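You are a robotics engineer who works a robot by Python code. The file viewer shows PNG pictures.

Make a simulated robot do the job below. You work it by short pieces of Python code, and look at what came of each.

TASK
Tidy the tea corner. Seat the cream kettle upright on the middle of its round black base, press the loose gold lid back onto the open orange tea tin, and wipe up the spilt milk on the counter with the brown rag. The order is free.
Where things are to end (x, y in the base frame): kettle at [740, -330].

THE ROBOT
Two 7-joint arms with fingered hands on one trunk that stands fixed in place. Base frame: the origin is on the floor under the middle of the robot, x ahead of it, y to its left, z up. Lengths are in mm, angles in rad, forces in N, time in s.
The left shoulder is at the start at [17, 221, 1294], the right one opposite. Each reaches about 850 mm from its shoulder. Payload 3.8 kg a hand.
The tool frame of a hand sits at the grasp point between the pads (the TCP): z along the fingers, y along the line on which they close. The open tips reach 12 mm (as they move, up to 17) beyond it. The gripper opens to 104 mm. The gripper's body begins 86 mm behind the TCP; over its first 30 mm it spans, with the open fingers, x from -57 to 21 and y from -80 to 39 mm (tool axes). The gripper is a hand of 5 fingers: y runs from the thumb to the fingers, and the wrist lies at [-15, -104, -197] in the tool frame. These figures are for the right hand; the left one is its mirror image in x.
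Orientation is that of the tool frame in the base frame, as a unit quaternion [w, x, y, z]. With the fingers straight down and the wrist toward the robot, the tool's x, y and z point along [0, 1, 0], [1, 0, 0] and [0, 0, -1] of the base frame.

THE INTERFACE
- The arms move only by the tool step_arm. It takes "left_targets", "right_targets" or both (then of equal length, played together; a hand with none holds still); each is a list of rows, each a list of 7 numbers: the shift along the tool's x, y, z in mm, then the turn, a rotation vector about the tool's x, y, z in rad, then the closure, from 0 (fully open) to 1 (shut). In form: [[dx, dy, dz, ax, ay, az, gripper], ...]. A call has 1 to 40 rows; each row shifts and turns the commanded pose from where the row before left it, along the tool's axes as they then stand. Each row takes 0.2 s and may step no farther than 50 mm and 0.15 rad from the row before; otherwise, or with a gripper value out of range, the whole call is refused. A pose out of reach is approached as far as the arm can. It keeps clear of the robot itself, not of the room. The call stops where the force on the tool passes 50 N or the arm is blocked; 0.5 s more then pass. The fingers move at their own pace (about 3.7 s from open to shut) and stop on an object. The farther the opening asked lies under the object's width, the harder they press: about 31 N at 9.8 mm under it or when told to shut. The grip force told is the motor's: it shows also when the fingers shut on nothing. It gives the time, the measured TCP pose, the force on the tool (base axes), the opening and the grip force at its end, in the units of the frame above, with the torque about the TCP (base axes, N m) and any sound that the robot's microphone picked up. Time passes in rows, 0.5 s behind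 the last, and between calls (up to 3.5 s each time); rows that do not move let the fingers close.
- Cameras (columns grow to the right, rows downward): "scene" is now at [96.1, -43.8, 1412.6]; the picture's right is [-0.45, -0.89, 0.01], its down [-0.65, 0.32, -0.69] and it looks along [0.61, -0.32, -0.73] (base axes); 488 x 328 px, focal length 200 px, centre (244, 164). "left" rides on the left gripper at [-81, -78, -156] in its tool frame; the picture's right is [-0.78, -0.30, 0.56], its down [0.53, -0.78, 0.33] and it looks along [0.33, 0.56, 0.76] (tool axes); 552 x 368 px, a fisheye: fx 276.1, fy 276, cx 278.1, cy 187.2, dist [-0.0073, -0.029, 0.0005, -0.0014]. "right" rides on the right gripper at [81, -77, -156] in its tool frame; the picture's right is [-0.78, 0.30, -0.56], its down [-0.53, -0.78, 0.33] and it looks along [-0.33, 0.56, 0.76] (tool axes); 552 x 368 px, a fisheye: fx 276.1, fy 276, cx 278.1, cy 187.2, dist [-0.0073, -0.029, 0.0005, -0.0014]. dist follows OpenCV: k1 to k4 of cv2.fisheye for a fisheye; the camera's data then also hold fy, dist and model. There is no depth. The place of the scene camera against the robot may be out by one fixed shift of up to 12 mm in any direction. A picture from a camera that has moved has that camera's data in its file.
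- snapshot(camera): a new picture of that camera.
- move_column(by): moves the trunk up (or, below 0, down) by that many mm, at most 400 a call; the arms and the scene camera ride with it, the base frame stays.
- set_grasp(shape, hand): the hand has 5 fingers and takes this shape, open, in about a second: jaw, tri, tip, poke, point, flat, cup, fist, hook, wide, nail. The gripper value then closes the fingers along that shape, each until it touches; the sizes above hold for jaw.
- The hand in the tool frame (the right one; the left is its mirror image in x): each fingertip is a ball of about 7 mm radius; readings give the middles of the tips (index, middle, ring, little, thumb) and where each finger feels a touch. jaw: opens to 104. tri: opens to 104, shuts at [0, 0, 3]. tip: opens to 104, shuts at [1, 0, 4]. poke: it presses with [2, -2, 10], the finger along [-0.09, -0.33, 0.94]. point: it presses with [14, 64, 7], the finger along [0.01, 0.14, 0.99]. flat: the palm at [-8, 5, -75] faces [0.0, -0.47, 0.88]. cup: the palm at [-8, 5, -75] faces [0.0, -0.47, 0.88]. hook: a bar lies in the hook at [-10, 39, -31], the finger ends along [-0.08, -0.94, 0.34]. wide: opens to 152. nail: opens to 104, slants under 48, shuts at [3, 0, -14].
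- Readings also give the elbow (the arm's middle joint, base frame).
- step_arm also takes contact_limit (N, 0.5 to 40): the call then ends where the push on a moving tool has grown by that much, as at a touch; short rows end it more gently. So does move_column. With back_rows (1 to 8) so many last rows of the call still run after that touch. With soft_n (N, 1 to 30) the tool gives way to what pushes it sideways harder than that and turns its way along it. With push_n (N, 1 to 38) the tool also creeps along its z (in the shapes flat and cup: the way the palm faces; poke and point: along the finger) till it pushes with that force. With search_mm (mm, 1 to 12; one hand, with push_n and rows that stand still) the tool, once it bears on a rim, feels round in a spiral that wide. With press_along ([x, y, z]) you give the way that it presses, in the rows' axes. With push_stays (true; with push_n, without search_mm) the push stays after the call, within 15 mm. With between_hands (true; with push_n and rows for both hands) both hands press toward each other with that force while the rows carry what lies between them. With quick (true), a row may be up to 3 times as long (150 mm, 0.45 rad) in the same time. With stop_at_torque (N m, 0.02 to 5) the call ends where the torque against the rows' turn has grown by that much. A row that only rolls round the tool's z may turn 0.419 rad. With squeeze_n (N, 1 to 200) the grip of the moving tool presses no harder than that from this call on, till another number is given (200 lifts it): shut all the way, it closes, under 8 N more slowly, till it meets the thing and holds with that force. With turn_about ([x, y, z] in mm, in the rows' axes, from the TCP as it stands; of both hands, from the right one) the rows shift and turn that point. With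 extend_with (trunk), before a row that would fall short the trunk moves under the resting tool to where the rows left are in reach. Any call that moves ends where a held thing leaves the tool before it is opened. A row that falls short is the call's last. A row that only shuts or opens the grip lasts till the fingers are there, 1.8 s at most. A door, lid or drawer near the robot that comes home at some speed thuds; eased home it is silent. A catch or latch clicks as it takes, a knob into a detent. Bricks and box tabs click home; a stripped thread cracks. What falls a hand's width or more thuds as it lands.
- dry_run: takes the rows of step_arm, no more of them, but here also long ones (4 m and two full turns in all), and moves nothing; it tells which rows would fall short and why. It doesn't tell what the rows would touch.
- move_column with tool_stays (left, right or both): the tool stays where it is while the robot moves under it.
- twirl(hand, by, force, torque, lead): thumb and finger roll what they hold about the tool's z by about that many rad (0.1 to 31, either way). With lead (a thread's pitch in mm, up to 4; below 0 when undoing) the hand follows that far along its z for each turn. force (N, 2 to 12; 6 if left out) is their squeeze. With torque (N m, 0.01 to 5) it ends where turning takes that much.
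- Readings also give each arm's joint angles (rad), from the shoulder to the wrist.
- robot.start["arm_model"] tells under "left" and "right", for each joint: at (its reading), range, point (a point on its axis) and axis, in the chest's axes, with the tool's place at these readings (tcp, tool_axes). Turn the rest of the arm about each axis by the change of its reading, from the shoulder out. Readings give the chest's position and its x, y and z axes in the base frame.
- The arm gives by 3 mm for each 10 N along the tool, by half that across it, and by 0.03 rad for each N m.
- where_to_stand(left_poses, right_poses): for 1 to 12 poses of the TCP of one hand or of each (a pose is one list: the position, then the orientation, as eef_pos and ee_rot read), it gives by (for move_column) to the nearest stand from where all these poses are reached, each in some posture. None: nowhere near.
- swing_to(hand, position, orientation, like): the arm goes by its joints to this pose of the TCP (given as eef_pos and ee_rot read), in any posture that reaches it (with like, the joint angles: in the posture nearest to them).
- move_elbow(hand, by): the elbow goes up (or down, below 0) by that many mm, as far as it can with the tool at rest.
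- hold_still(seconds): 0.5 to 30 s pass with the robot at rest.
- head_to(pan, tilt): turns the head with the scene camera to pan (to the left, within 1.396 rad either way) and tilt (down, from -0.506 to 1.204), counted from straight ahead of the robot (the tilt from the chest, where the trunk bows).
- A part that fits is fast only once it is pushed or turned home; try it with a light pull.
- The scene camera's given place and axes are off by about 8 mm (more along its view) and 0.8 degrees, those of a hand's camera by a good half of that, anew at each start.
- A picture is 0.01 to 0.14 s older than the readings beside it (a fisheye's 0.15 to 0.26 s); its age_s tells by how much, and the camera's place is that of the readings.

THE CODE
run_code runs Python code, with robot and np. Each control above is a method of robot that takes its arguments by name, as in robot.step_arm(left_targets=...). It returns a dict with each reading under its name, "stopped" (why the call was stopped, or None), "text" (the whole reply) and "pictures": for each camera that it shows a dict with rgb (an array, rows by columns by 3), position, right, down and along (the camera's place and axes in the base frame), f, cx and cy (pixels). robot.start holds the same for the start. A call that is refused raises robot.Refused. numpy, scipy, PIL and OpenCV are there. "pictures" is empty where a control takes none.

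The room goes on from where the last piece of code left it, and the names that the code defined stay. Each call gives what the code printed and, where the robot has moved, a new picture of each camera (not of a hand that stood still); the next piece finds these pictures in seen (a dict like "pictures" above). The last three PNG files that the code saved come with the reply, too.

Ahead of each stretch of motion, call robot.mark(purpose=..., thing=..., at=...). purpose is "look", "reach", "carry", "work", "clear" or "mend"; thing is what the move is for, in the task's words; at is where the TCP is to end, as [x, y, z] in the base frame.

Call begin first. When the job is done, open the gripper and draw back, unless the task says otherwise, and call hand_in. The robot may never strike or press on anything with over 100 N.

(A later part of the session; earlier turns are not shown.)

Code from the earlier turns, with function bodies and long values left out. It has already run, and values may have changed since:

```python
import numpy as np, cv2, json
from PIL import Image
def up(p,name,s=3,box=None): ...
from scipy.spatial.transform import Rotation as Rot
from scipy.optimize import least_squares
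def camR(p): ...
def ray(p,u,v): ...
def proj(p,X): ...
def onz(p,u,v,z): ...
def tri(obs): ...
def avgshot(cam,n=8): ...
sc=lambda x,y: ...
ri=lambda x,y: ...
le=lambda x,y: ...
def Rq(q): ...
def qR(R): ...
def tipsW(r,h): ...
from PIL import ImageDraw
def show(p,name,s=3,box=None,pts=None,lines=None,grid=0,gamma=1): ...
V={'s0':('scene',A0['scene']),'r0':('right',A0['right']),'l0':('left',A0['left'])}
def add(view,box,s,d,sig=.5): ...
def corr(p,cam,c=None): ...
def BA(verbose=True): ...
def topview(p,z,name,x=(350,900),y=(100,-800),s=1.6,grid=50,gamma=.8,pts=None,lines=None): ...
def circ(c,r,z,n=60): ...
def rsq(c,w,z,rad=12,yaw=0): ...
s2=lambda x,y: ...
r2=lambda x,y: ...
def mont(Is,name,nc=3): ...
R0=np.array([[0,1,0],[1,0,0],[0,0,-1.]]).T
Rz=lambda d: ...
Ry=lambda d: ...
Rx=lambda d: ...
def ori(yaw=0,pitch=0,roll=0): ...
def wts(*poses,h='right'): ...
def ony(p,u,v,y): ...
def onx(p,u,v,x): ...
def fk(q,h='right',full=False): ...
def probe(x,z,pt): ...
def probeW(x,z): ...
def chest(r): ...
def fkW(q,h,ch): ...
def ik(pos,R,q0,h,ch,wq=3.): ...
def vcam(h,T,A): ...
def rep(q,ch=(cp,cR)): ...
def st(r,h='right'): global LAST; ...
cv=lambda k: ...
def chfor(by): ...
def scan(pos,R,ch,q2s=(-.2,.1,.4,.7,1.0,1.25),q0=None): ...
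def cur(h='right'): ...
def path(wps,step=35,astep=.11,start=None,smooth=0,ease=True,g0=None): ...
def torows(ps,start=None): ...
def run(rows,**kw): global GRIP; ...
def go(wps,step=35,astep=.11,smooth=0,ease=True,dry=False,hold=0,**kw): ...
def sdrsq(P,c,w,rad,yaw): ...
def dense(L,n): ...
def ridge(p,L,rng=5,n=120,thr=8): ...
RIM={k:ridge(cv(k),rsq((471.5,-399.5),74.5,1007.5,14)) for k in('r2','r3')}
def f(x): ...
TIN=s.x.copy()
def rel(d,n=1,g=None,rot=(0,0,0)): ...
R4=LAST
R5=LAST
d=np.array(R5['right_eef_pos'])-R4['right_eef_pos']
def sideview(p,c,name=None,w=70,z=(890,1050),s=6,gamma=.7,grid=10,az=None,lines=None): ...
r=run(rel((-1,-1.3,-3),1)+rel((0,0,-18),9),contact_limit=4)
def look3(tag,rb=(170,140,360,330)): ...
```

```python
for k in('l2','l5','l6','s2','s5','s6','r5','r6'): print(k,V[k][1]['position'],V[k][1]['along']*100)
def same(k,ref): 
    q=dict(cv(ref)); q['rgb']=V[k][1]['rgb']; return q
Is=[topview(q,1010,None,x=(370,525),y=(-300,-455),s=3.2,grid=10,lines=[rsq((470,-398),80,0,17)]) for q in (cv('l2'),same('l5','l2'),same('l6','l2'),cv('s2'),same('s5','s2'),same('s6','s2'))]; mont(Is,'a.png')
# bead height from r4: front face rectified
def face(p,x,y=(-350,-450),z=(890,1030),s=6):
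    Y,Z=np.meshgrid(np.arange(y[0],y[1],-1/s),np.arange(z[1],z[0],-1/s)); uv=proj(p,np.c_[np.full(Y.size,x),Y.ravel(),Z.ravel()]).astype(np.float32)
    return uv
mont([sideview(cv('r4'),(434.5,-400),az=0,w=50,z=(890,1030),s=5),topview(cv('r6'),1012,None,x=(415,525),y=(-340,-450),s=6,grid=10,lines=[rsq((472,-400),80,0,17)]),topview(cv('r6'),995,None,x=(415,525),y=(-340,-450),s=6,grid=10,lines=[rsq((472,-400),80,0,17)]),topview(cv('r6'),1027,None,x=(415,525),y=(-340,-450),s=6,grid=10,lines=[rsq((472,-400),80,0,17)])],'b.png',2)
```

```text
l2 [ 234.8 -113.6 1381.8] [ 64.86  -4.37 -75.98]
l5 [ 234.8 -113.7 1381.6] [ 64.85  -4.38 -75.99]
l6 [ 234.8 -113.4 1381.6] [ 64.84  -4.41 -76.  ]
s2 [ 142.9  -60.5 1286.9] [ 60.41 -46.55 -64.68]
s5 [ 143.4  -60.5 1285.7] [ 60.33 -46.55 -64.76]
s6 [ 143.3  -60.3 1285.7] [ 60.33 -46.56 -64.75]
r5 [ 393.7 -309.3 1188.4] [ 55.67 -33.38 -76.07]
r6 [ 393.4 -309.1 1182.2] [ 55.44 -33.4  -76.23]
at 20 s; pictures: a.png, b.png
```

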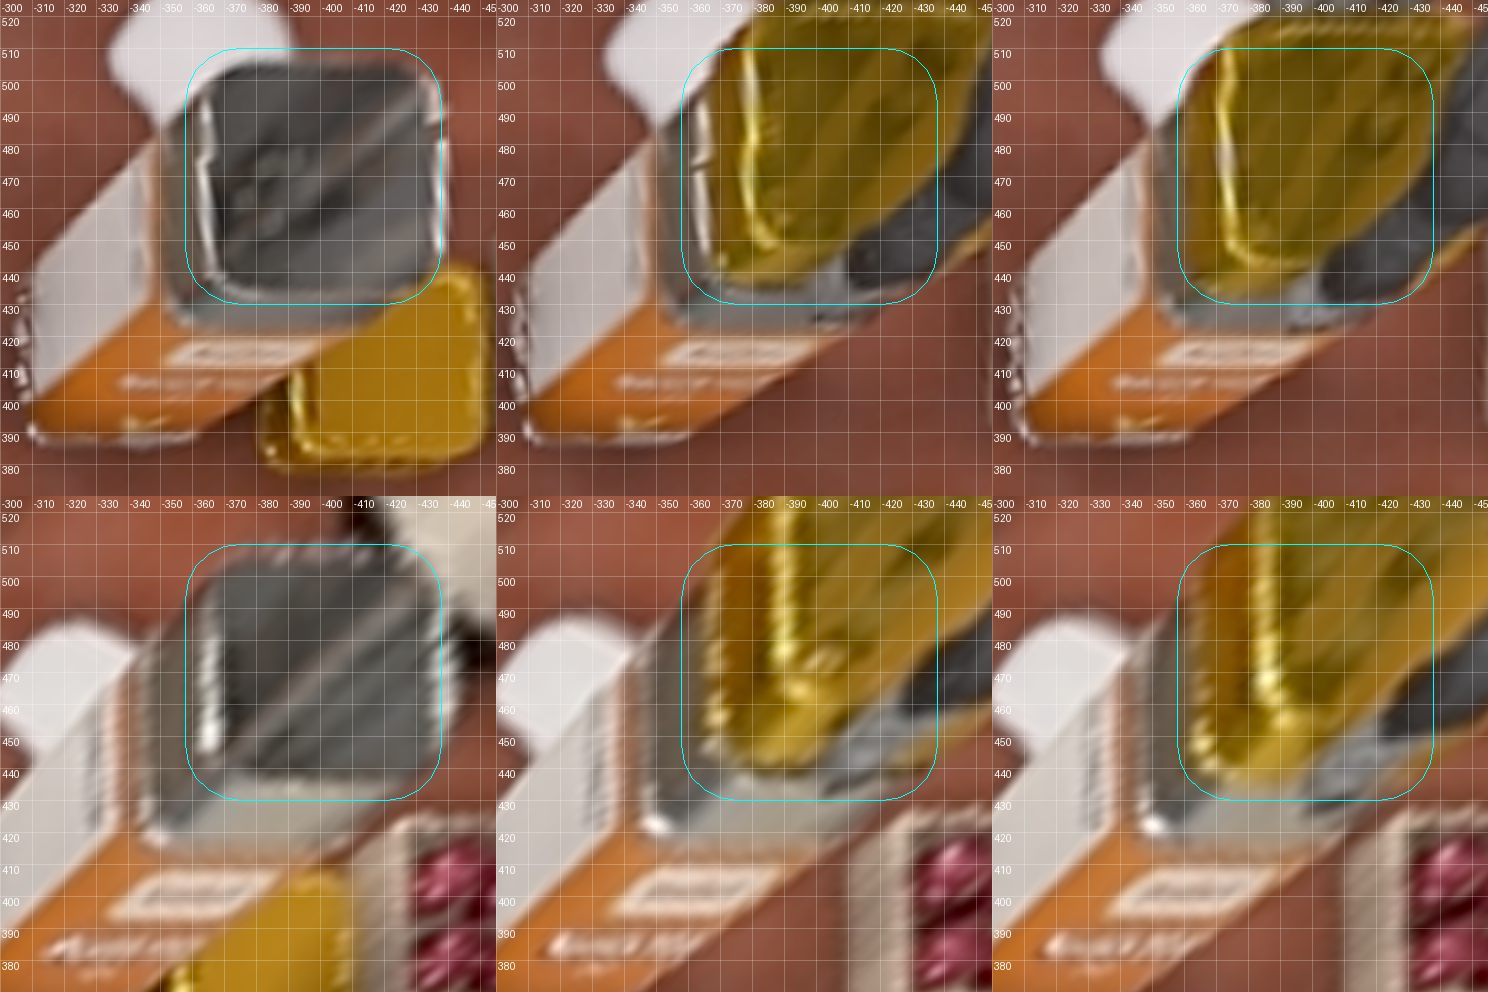

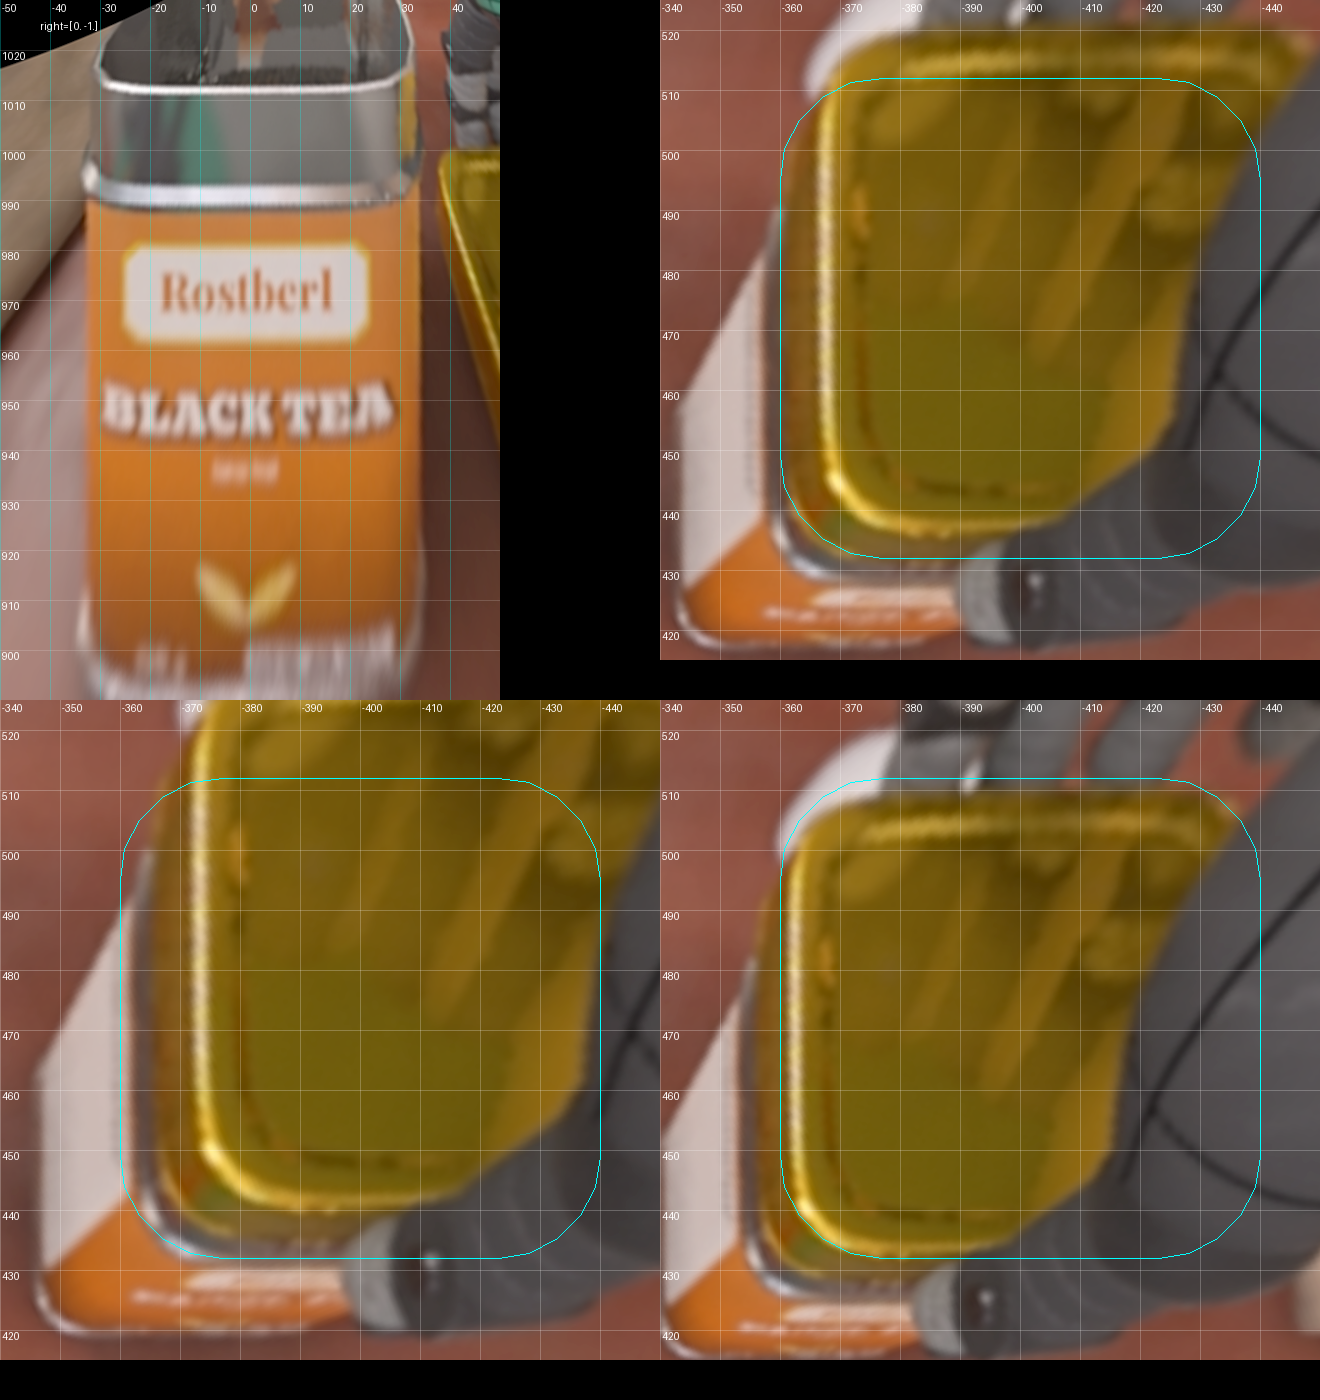

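```python
robot.mark(purpose='work',thing='gold lid',at=[470,-391,1011])
r=run(rel((0,0,0),5),push_n=14,search_mm=3); print(r['right_fingertips'])
look3('7'); R7=LAST
show(cv('r7'),'b.png',6,(170,140,360,330),gamma=.7)
mont([sideview(cv(k),(472,-400),s=5.2,z=(880,1080)) for k in('s7','l7')],'a.png',2)
```

```text
t 23.2 stop stopped in row 5 (right hand): it sank and bears again, or is held from two sides; the commanded pose is now the measured one pos [470.0, -391.1, 1017.7] q [0.031, 0.706, 0.706, -0.048] F [-0.9, 0.4, 3.2] T [-0.04, 0.05, 0.01] open 74.3 grip 20.0
   j [0.209, 1.482, 0.148, 2.077, 1.218, -1.309, 0.473] elb [78.1, -512.2, 1138.2] chest [7.1, 1.0, 1161.5] Lelb [183.8, 297.8, 1406.7]
    {'left_mean force': [-0.05, -0.08, -0.16], 'right_mean force': [0.12, 0.57, 5.55], 'right_touch': [[5.7, 41.0, 4.0], [-11.3, 40.2, 4.2], [-26.3, 40.1, 1.1], None, [-0.7, -39.7, 3.1]], "right joints allow a turn about the tool's z of": [2.618, -3.142], 'the right tool went since the first touch': [0.8, -0.8, -7.5], 'stopped in row 5 (right hand)': 'it sank and bears again, or is held from two sides; the commanded pose is now the measured one'}
[[5.5, 46.3, 4.6], [-10.8, 46.1, 4.7], [-26.7, 46.1, -0.1], [-42.5, 42.9, -12.1], [-0.5, -44.9, 2.3]]
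at 23 s; pictures: scene, right, b.png, a.png
```

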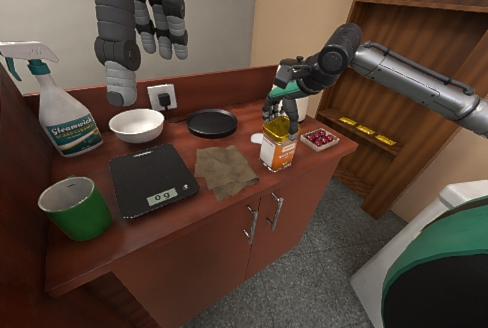

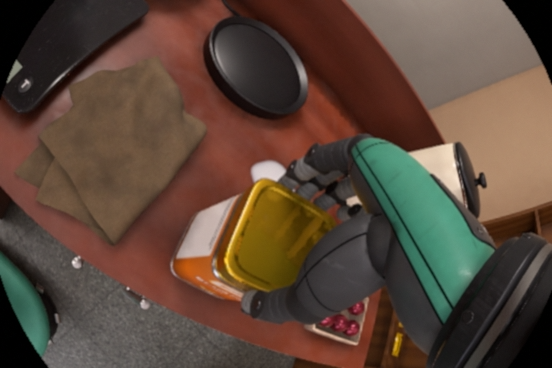

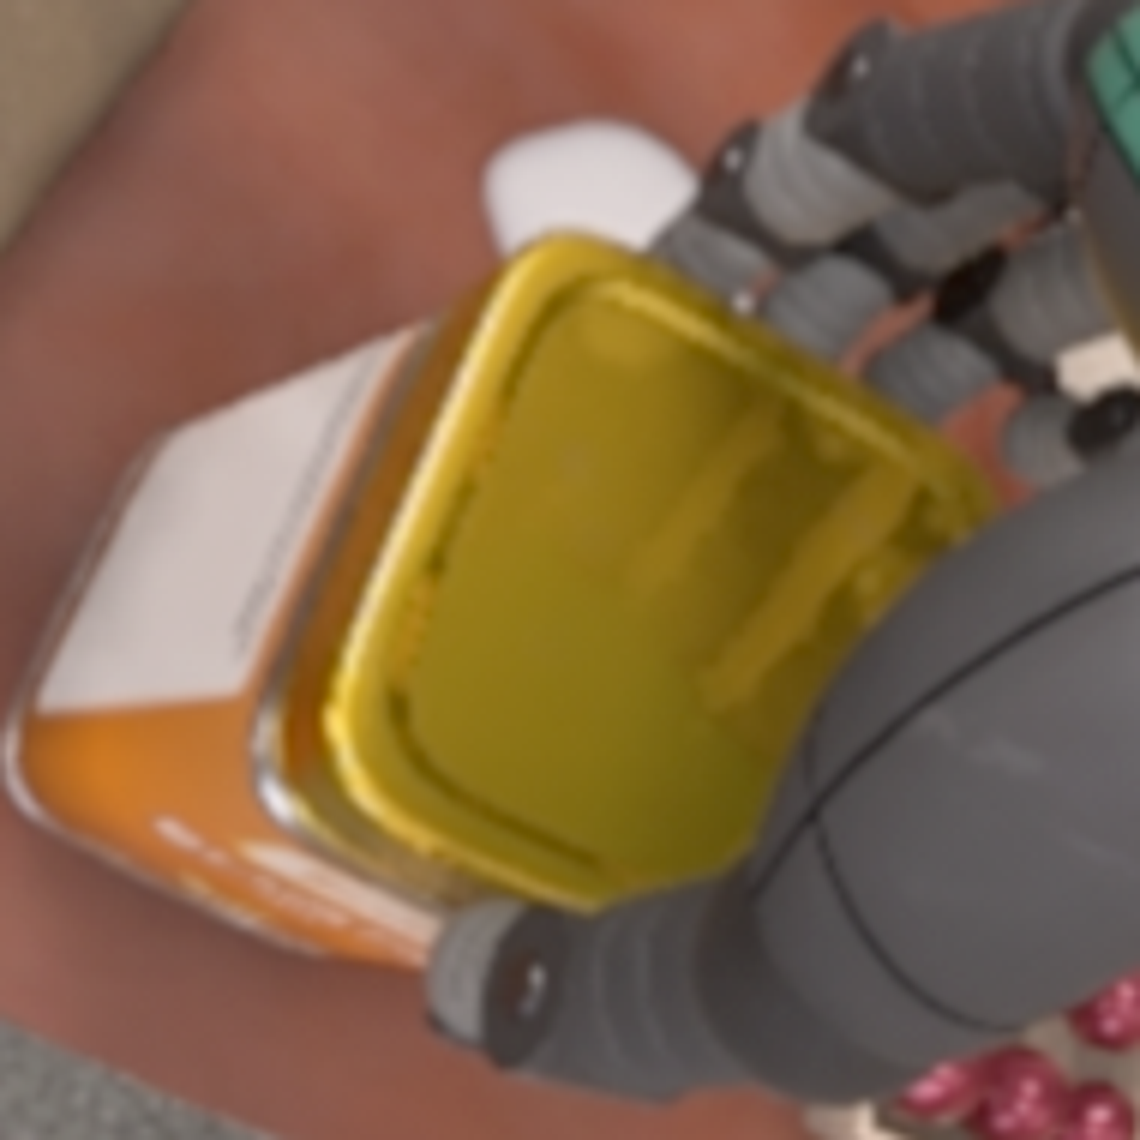

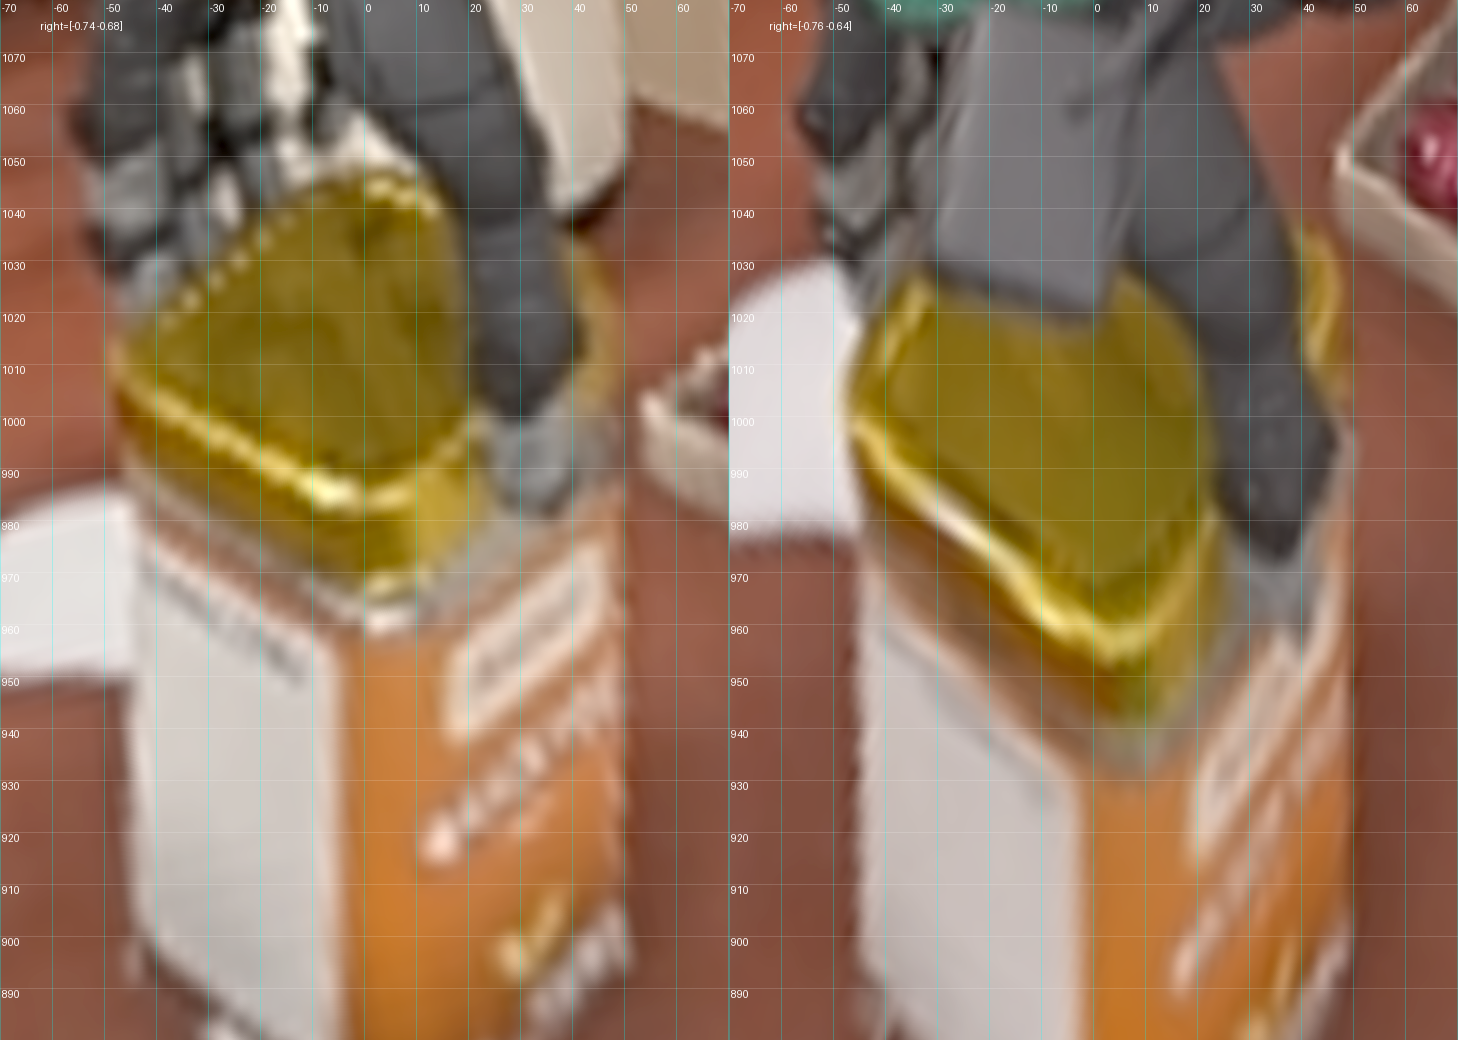

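```python
p0,Rn=cur(); print(np.degrees(Rot.from_matrix(Rn@R0.T).as_rotvec()))
piv=np.array([470,-438,1012.]); Rt=Rx(2)@R0
p1=piv+Rt@Rn.T@(p0-piv)+[0,-2.5,0.7]; print(p1)
robot.mark(purpose='mend',thing='gold lid',at=[470,-395,1011])
rows=torows(path([(p1,Rt)],step=3,astep=.04,ease=False))
r=run(rows,contact_limit=10)
look3('8'); R8=LAST
show(cv('r8'),'b.png',6,(170,140,360,330),gamma=.7)
mont([sideview(cv(k),(472,-400),s=5.2,z=(880,1080)) for k in('s8','l8')],'a.png',2)
```

```text
[-6.4   1.38  0.  ]
[ 469.8  -394.94 1025.19]
t 24.6 stop None pos [471.2, -395.3, 1022.7] q [-0.012, 0.708, 0.706, 0.013] F [-0.1, 0.0, -0.2] T [0.01, 0.01, 0.02] open 74.4 grip 19.8
   j [0.152, 1.307, 0.316, 2.025, 1.258, -1.372, 0.384] elb [76.1, -504.8, 1090.4] chest [7.3, 0.8, 1161.6] Lelb [183.8, 297.8, 1406.7]
    {'right_touch': [[6.3, 40.5, 3.8], [-10.4, 40.6, 4.3], [-26.1, 41.0, 1.3], None, [1.1, -40.6, 3.3]], "right joints allow a turn about the tool's z of": [2.793, -1.92]}
at 25 s; pictures: scene, right, b.png, a.png
```

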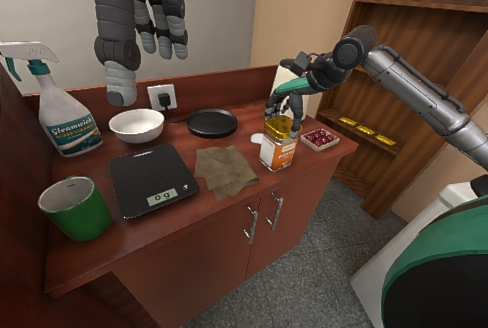

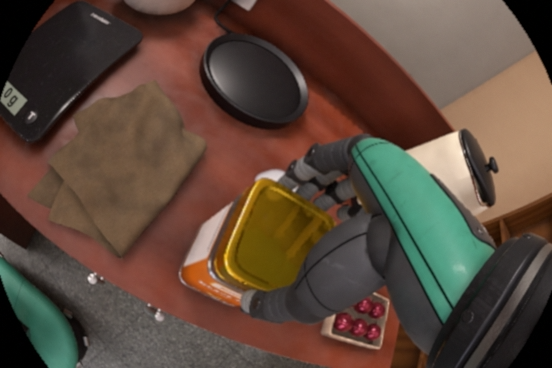

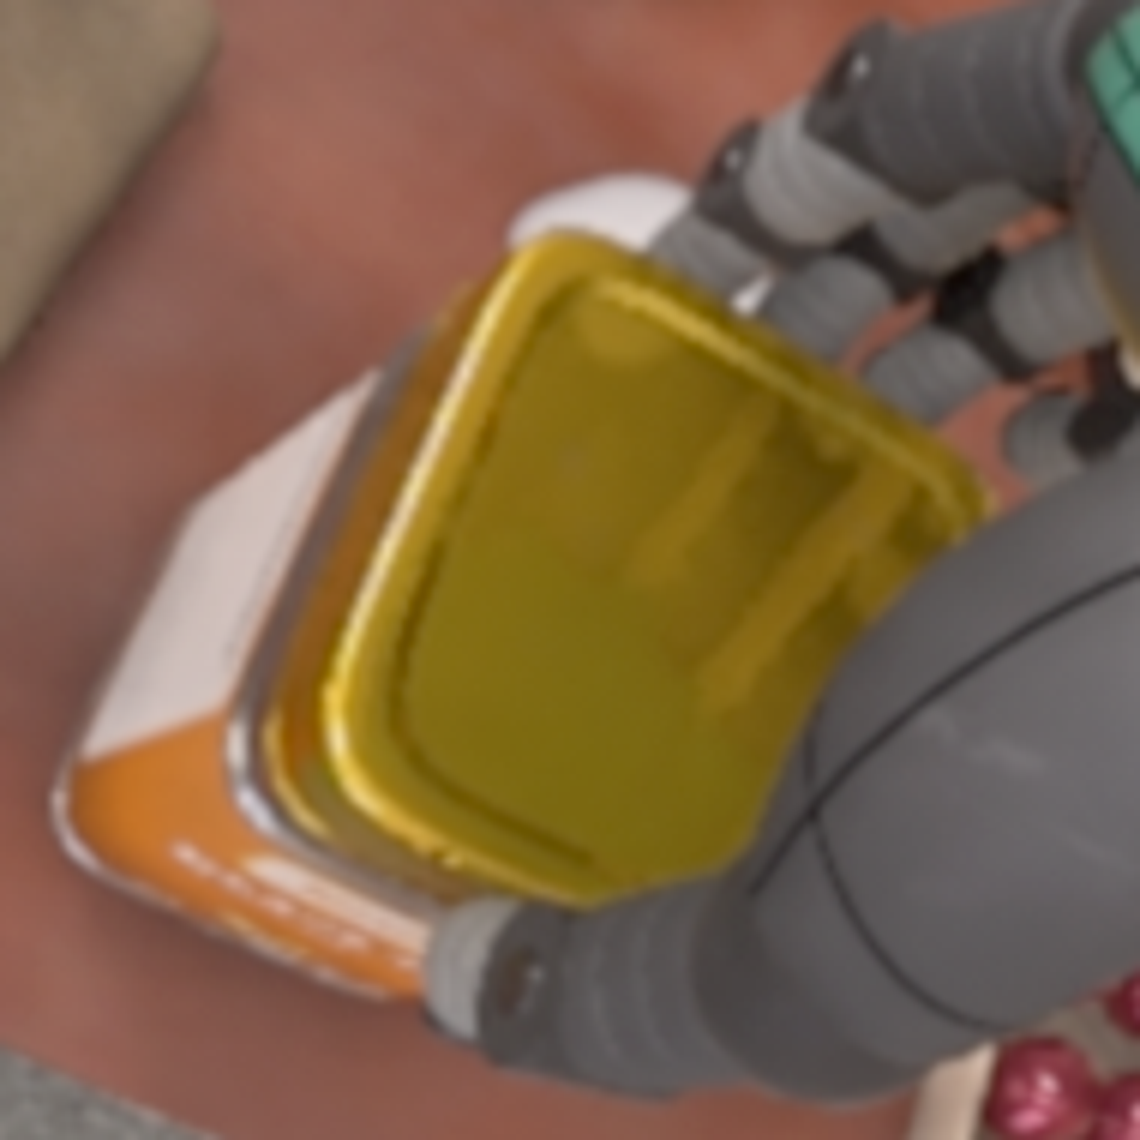

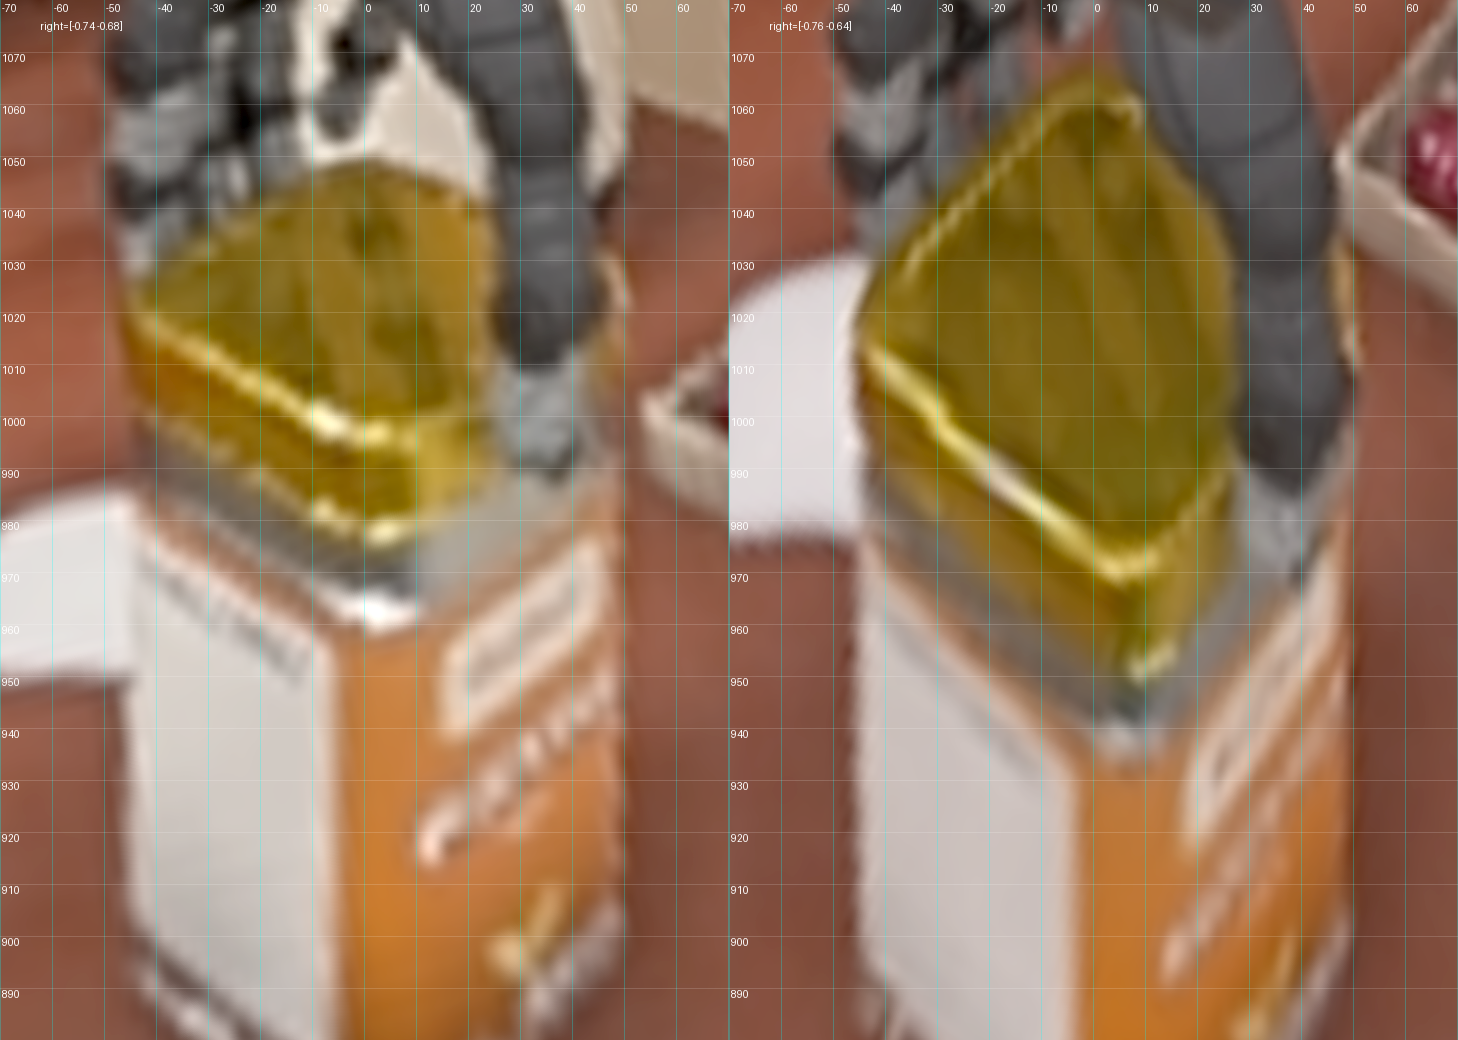

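```python
robot.mark(purpose='work',thing='gold lid',at=[471,-395,1009])
r=run(rel((0,0,-4),2)+rel((0,0,-6),3,rot=(np.radians(1.5),0,0))+rel((0,0,-12),6),contact_limit=10)
look3('9'); R9=LAST
show(cv('r9'),'b.png',6,(170,140,360,330),gamma=.7)
mont([sideview(cv(k),(472,-400),s=5.2,z=(880,1080)) for k in('s9','l9')],'a.png',2)
```

```text
t 27.1 stop stopped in row 10 (right hand): the force on the tool changed by as much as was asked; the commanded pose now lies on the row's line, as far along as the tool got pos [471.5, -395.1, 1012.7] q [-0.02, 0.707, 0.707, 0.023] F [0.3, 0.2, 2.8] T [0.0, 0.04, 0.01] open 75.1 grip 19.9
   j [0.12, 1.258, 0.344, 2.026, 1.241, -1.368, 0.365] elb [75.5, -503.6, 1079.0] chest [7.0, 1.1, 1161.6] Lelb [183.8, 297.8, 1406.7]
    {'right_touch': [[6.3, 42.1, 4.2], [-11.9, 41.4, 3.9], [-26.0, 41.1, 1.1], None, [-0.2, -40.8, 2.6]], "right joints allow a turn about the tool's z of": [1.222, -1.92], 'stopped in row 10 (right hand)': "the force on the tool changed by as much as was asked; the commanded pose now lies on the row's line, as far along as the tool got"}
at 27 s; pictures: scene, right, b.png, a.png
```

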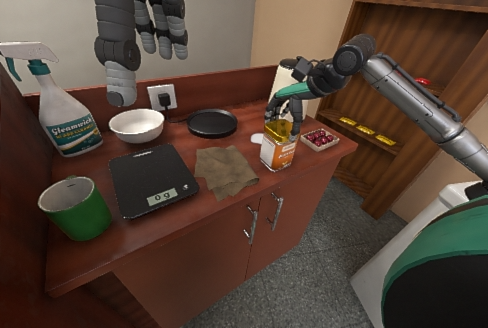

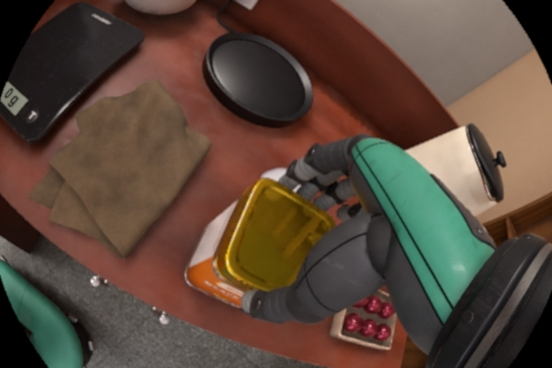

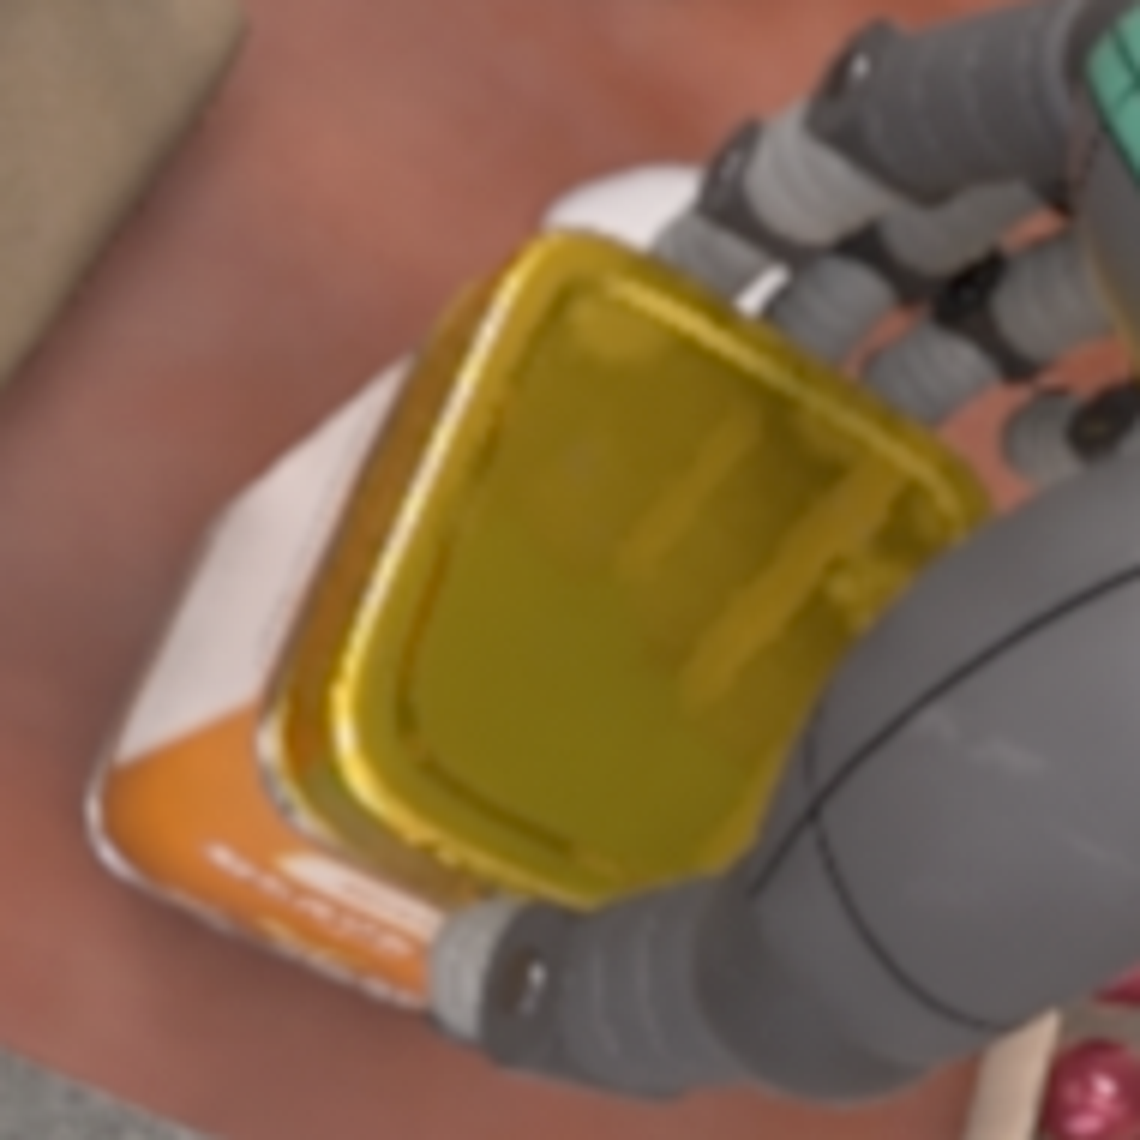

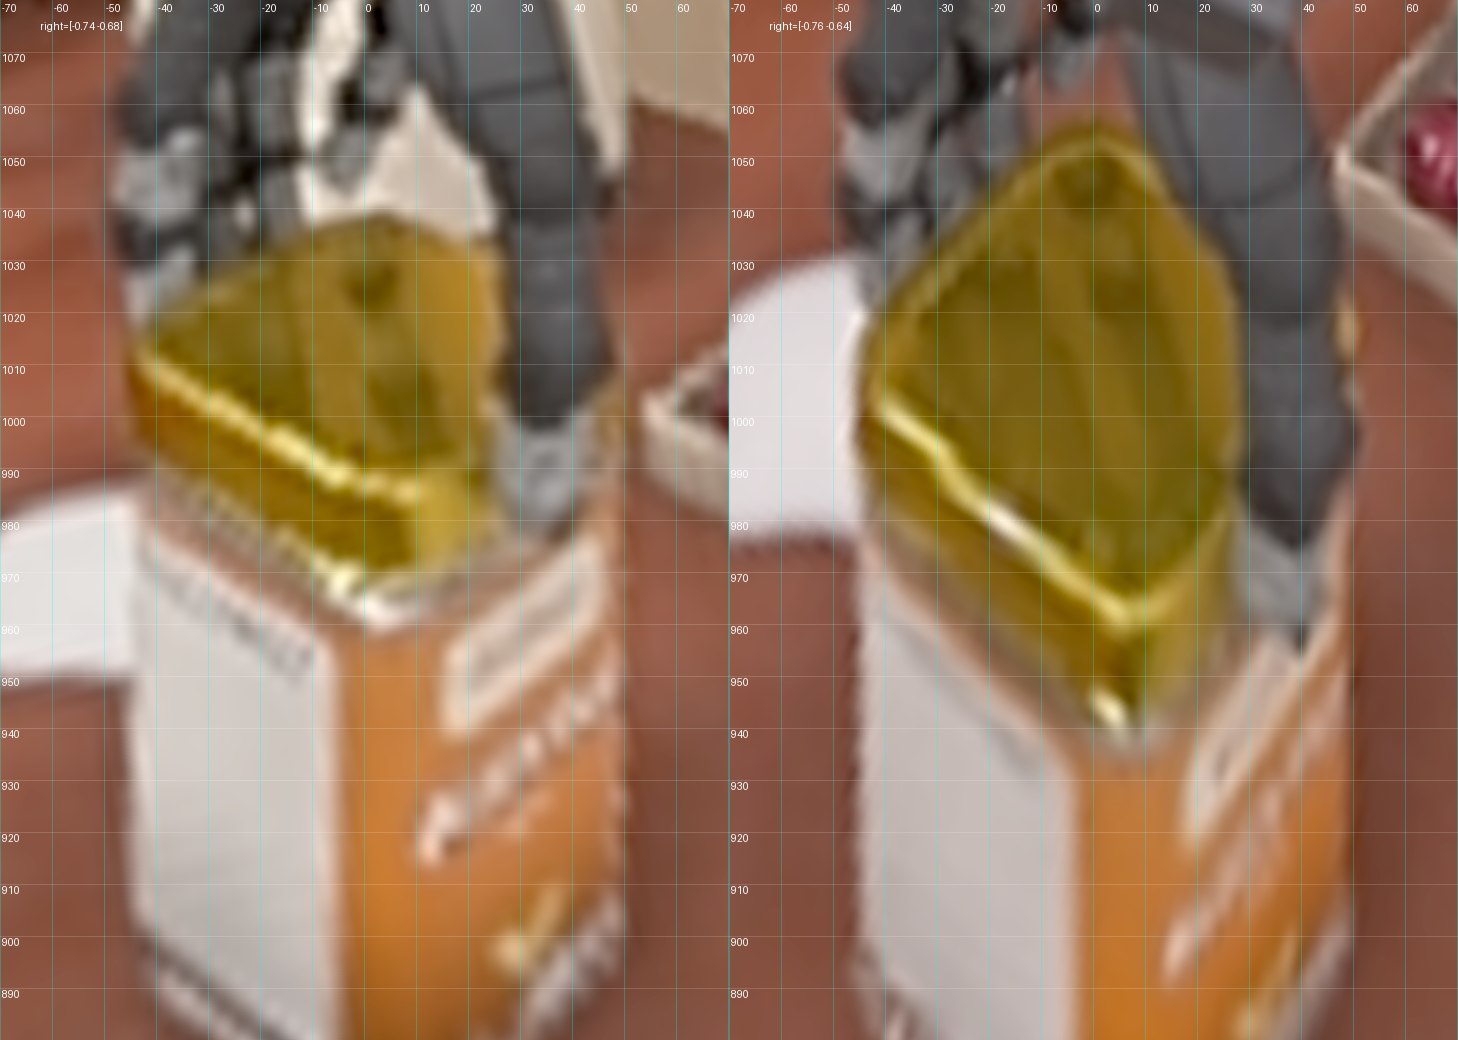

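```python
r=run(rel((0,0,-16),10),contact_limit=26,squeeze_n=30); print(r['text'])
look3('10'); R10=LAST
show(cv('r10'),'b.png',6,(170,140,360,330),gamma=.7)
mont([sideview(cv(k),(472,-400),s=5.2,z=(880,1080)) for k in('s10','l10')],'a.png',2)
```

```text
t 29.4 stop None pos [470.2, -395.9, 1010.7] q [-0.017, 0.707, 0.707, 0.024] F [-1.2, 0.5, 26.0] T [-0.05, 0.32, 0.09] open 69.5 grip 29.8
   j [0.112, 1.248, 0.344, 2.025, 1.229, -1.361, 0.358] elb [75.0, -499.5, 1073.2] chest [5.3, 2.1, 1162.5] Lelb [183.8, 297.8, 1406.7]
    {'right_touch': [[6.1, 41.8, 4.5], [-11.2, 42.5, 3.5], [-27.3, 40.8, 0.2], [-41.1, 36.5, -8.1], [0.2, -40.4, 3.3]], "right joints allow a turn about the tool's z of": [1.222, -3.142], 'heard': 'snap'}
time: 29.4
left_eef_pos: [344.7, -89.2, 1225.1]
left_ee_rot: [0.002, 0.887, 0.462, 0.002]
left_contact_force: [-0.1, -0.3, 0.5]
left_ft_torque: [-0.03, -0.01, -0.03]
left_opening: 103.7
left_grip_force: 0.1
left_shape: jaw
left_fingertips: [[-6.1, 57.7, 2.9], [12.0, 59.3, 4.6], [28.3, 60.8, 0.3], [42.5, 57.2, -19.0], [0.3, -58.4, 2.8]]
left_joint angles: [2.787, 0.363, -1.778, 1.85, -1.031, 1.093, -2.267]
left_elbow: [183.8, 297.8, 1406.7]
right_eef_pos: [470.2, -395.9, 1010.7]
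right_ee_rot: [-0.017, 0.707, 0.707, 0.024]
right_contact_force: [-1.2, 0.5, 26.0]
right_ft_torque: [-0.05, 0.32, 0.09]
right_opening: 69.5
right_grip_force: 29.8
right_shape: jaw
right_fingertips: [[5.5, 46.3, 4.6], [-11.2, 45.4, 4.4], [-27.6, 46.4, 0.2], [-42.1, 39.2, -12.0], [0.1, -44.2, 2.6]]
right_touch: [[6.1, 41.8, 4.5], [-11.2, 42.5, 3.5], [-27.3, 40.8, 0.2], [-41.1, 36.5, -8.1], [0.2, -40.4, 3.3]]
right_joint angles: [0.112, 1.248, 0.344, 2.025, 1.229, -1.361, 0.358]
right_elbow: [75.0, -499.5, 1073.2]
right joints allow a turn about the tool's z of: [1.222, -3.142]
trunk travel left (down, up): [-235.0, 222.0]
chest position: [5.3, 2.1, 1162.5]
chest axes: [[0.9918, -0.0003, -0.1277], [0.0, 1.0, -0.0018], [0.1277, 0.0018, 0.9918]]
head pan, tilt: [-0.599, 0.599]
heard: snap
at 29 s; pictures: scene, right, b.png, a.png
```

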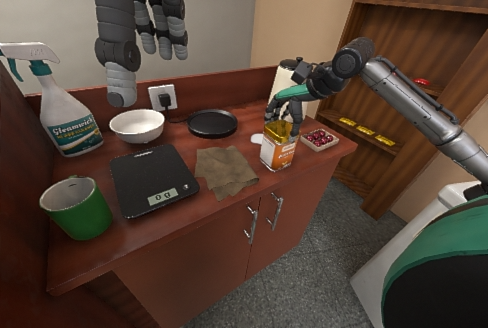

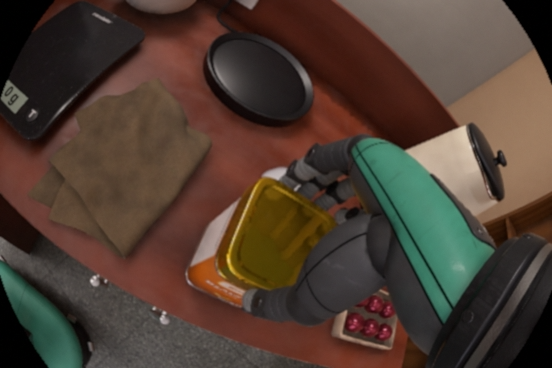

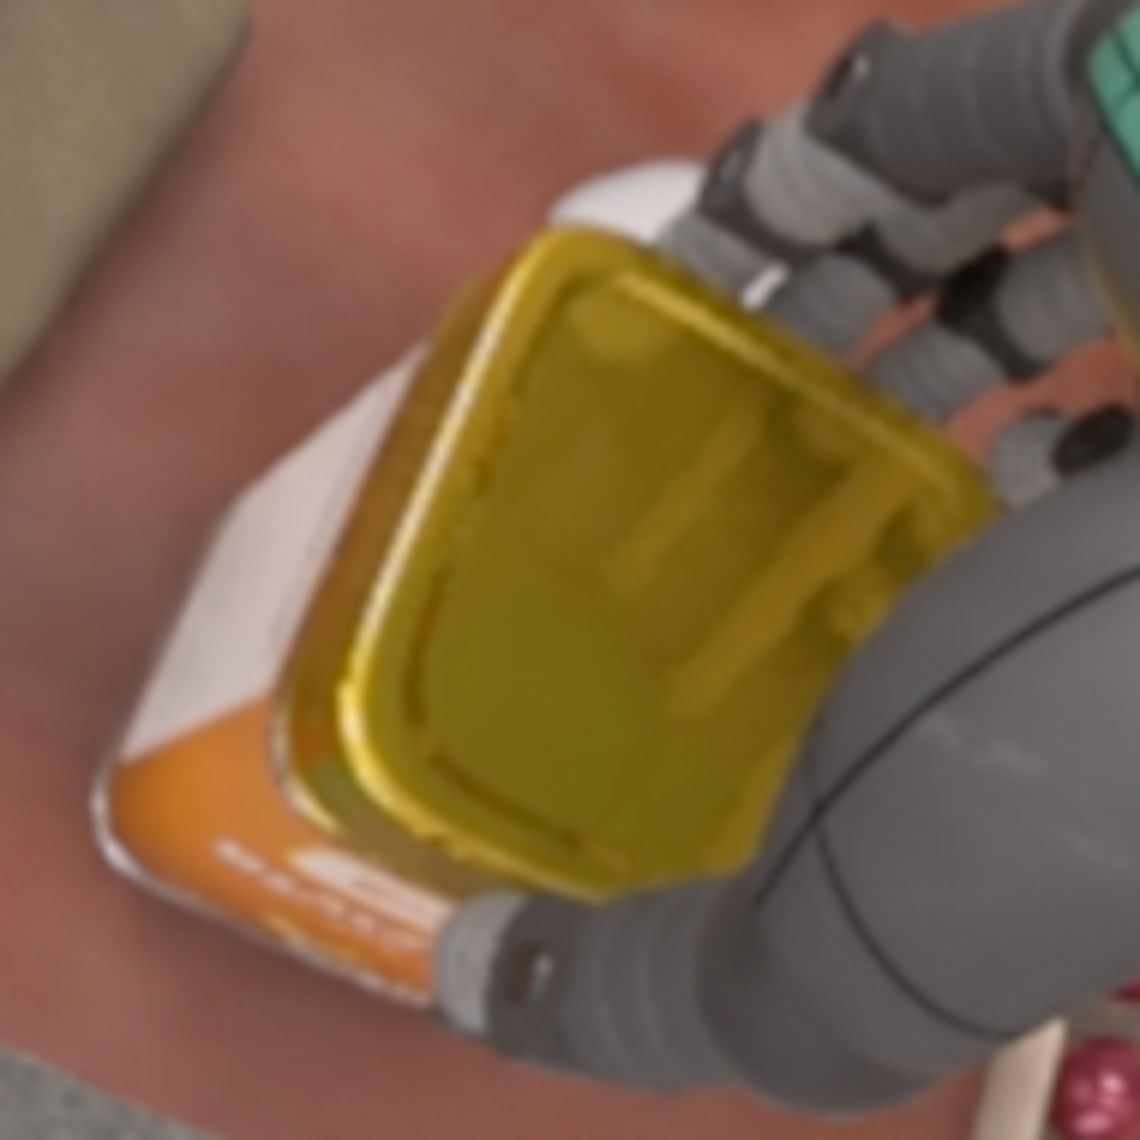

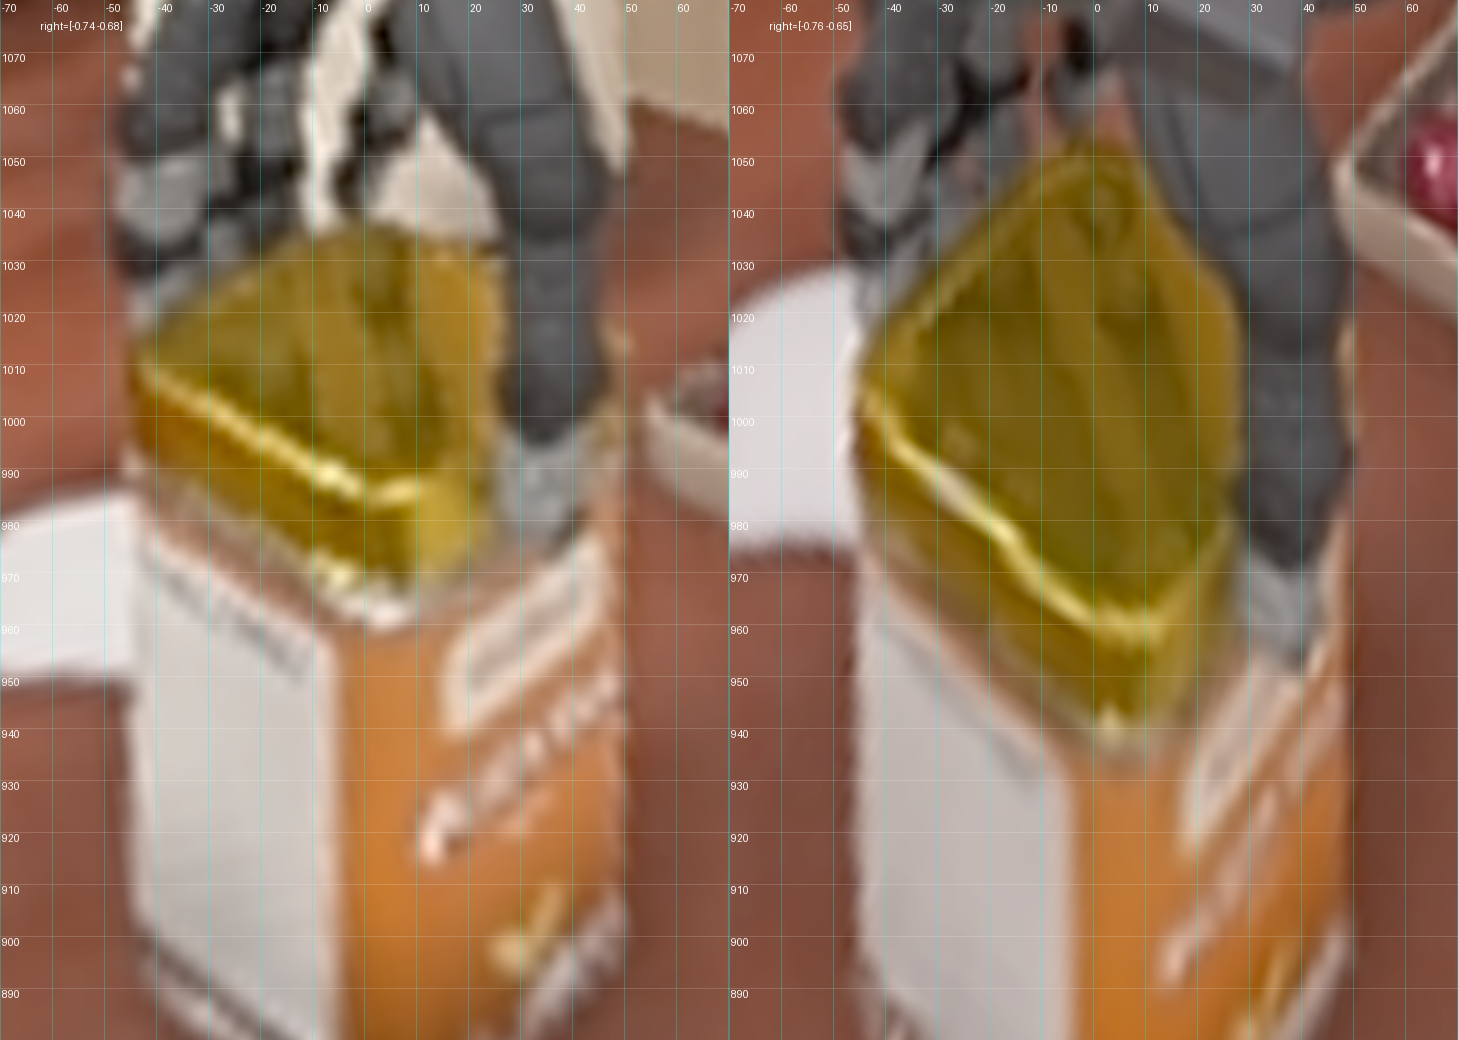

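```python
robot.mark(purpose='work',thing='gold lid',at=[471,-395,1016])
r=run(rel((0,0,19.5),5)+rel((0,0,0),2))
look3('11'); R11=LAST
show(cv('r11'),'b.png',6,(170,140,360,330),gamma=.7)
mont([sideview(cv(k),(472,-400),s=5.2,z=(850,1060)) for k in('s10','s11')],'a.png',2)
```

```text
t 30.8 stop None pos [471.5, -396.1, 1014.6] q [-0.022, 0.707, 0.707, 0.022] F [0.0, -0.7, -2.9] T [0.03, 0.01, 0.0] open 69.4 grip 29.9
   j [0.131, 1.264, 0.339, 2.019, 1.25, -1.375, 0.365] elb [77.0, -503.5, 1077.6] chest [7.8, -0.6, 1161.6] Lelb [184.6, 296.6, 1403.0]
    {'left_mean force': [0.36, -0.23, -0.3], 'right_mean force': [0.11, -0.06, -2.38], 'right_touch': [[6.1, 41.8, 4.1], [-11.0, 41.6, 4.2], [-27.1, 40.7, 0.0], [-40.8, 35.2, -6.6], [1.1, -40.8, 2.8]], "right joints allow a turn about the tool's z of": [1.222, -1.92]}
at 31 s; pictures: scene, right, b.png, a.png
```

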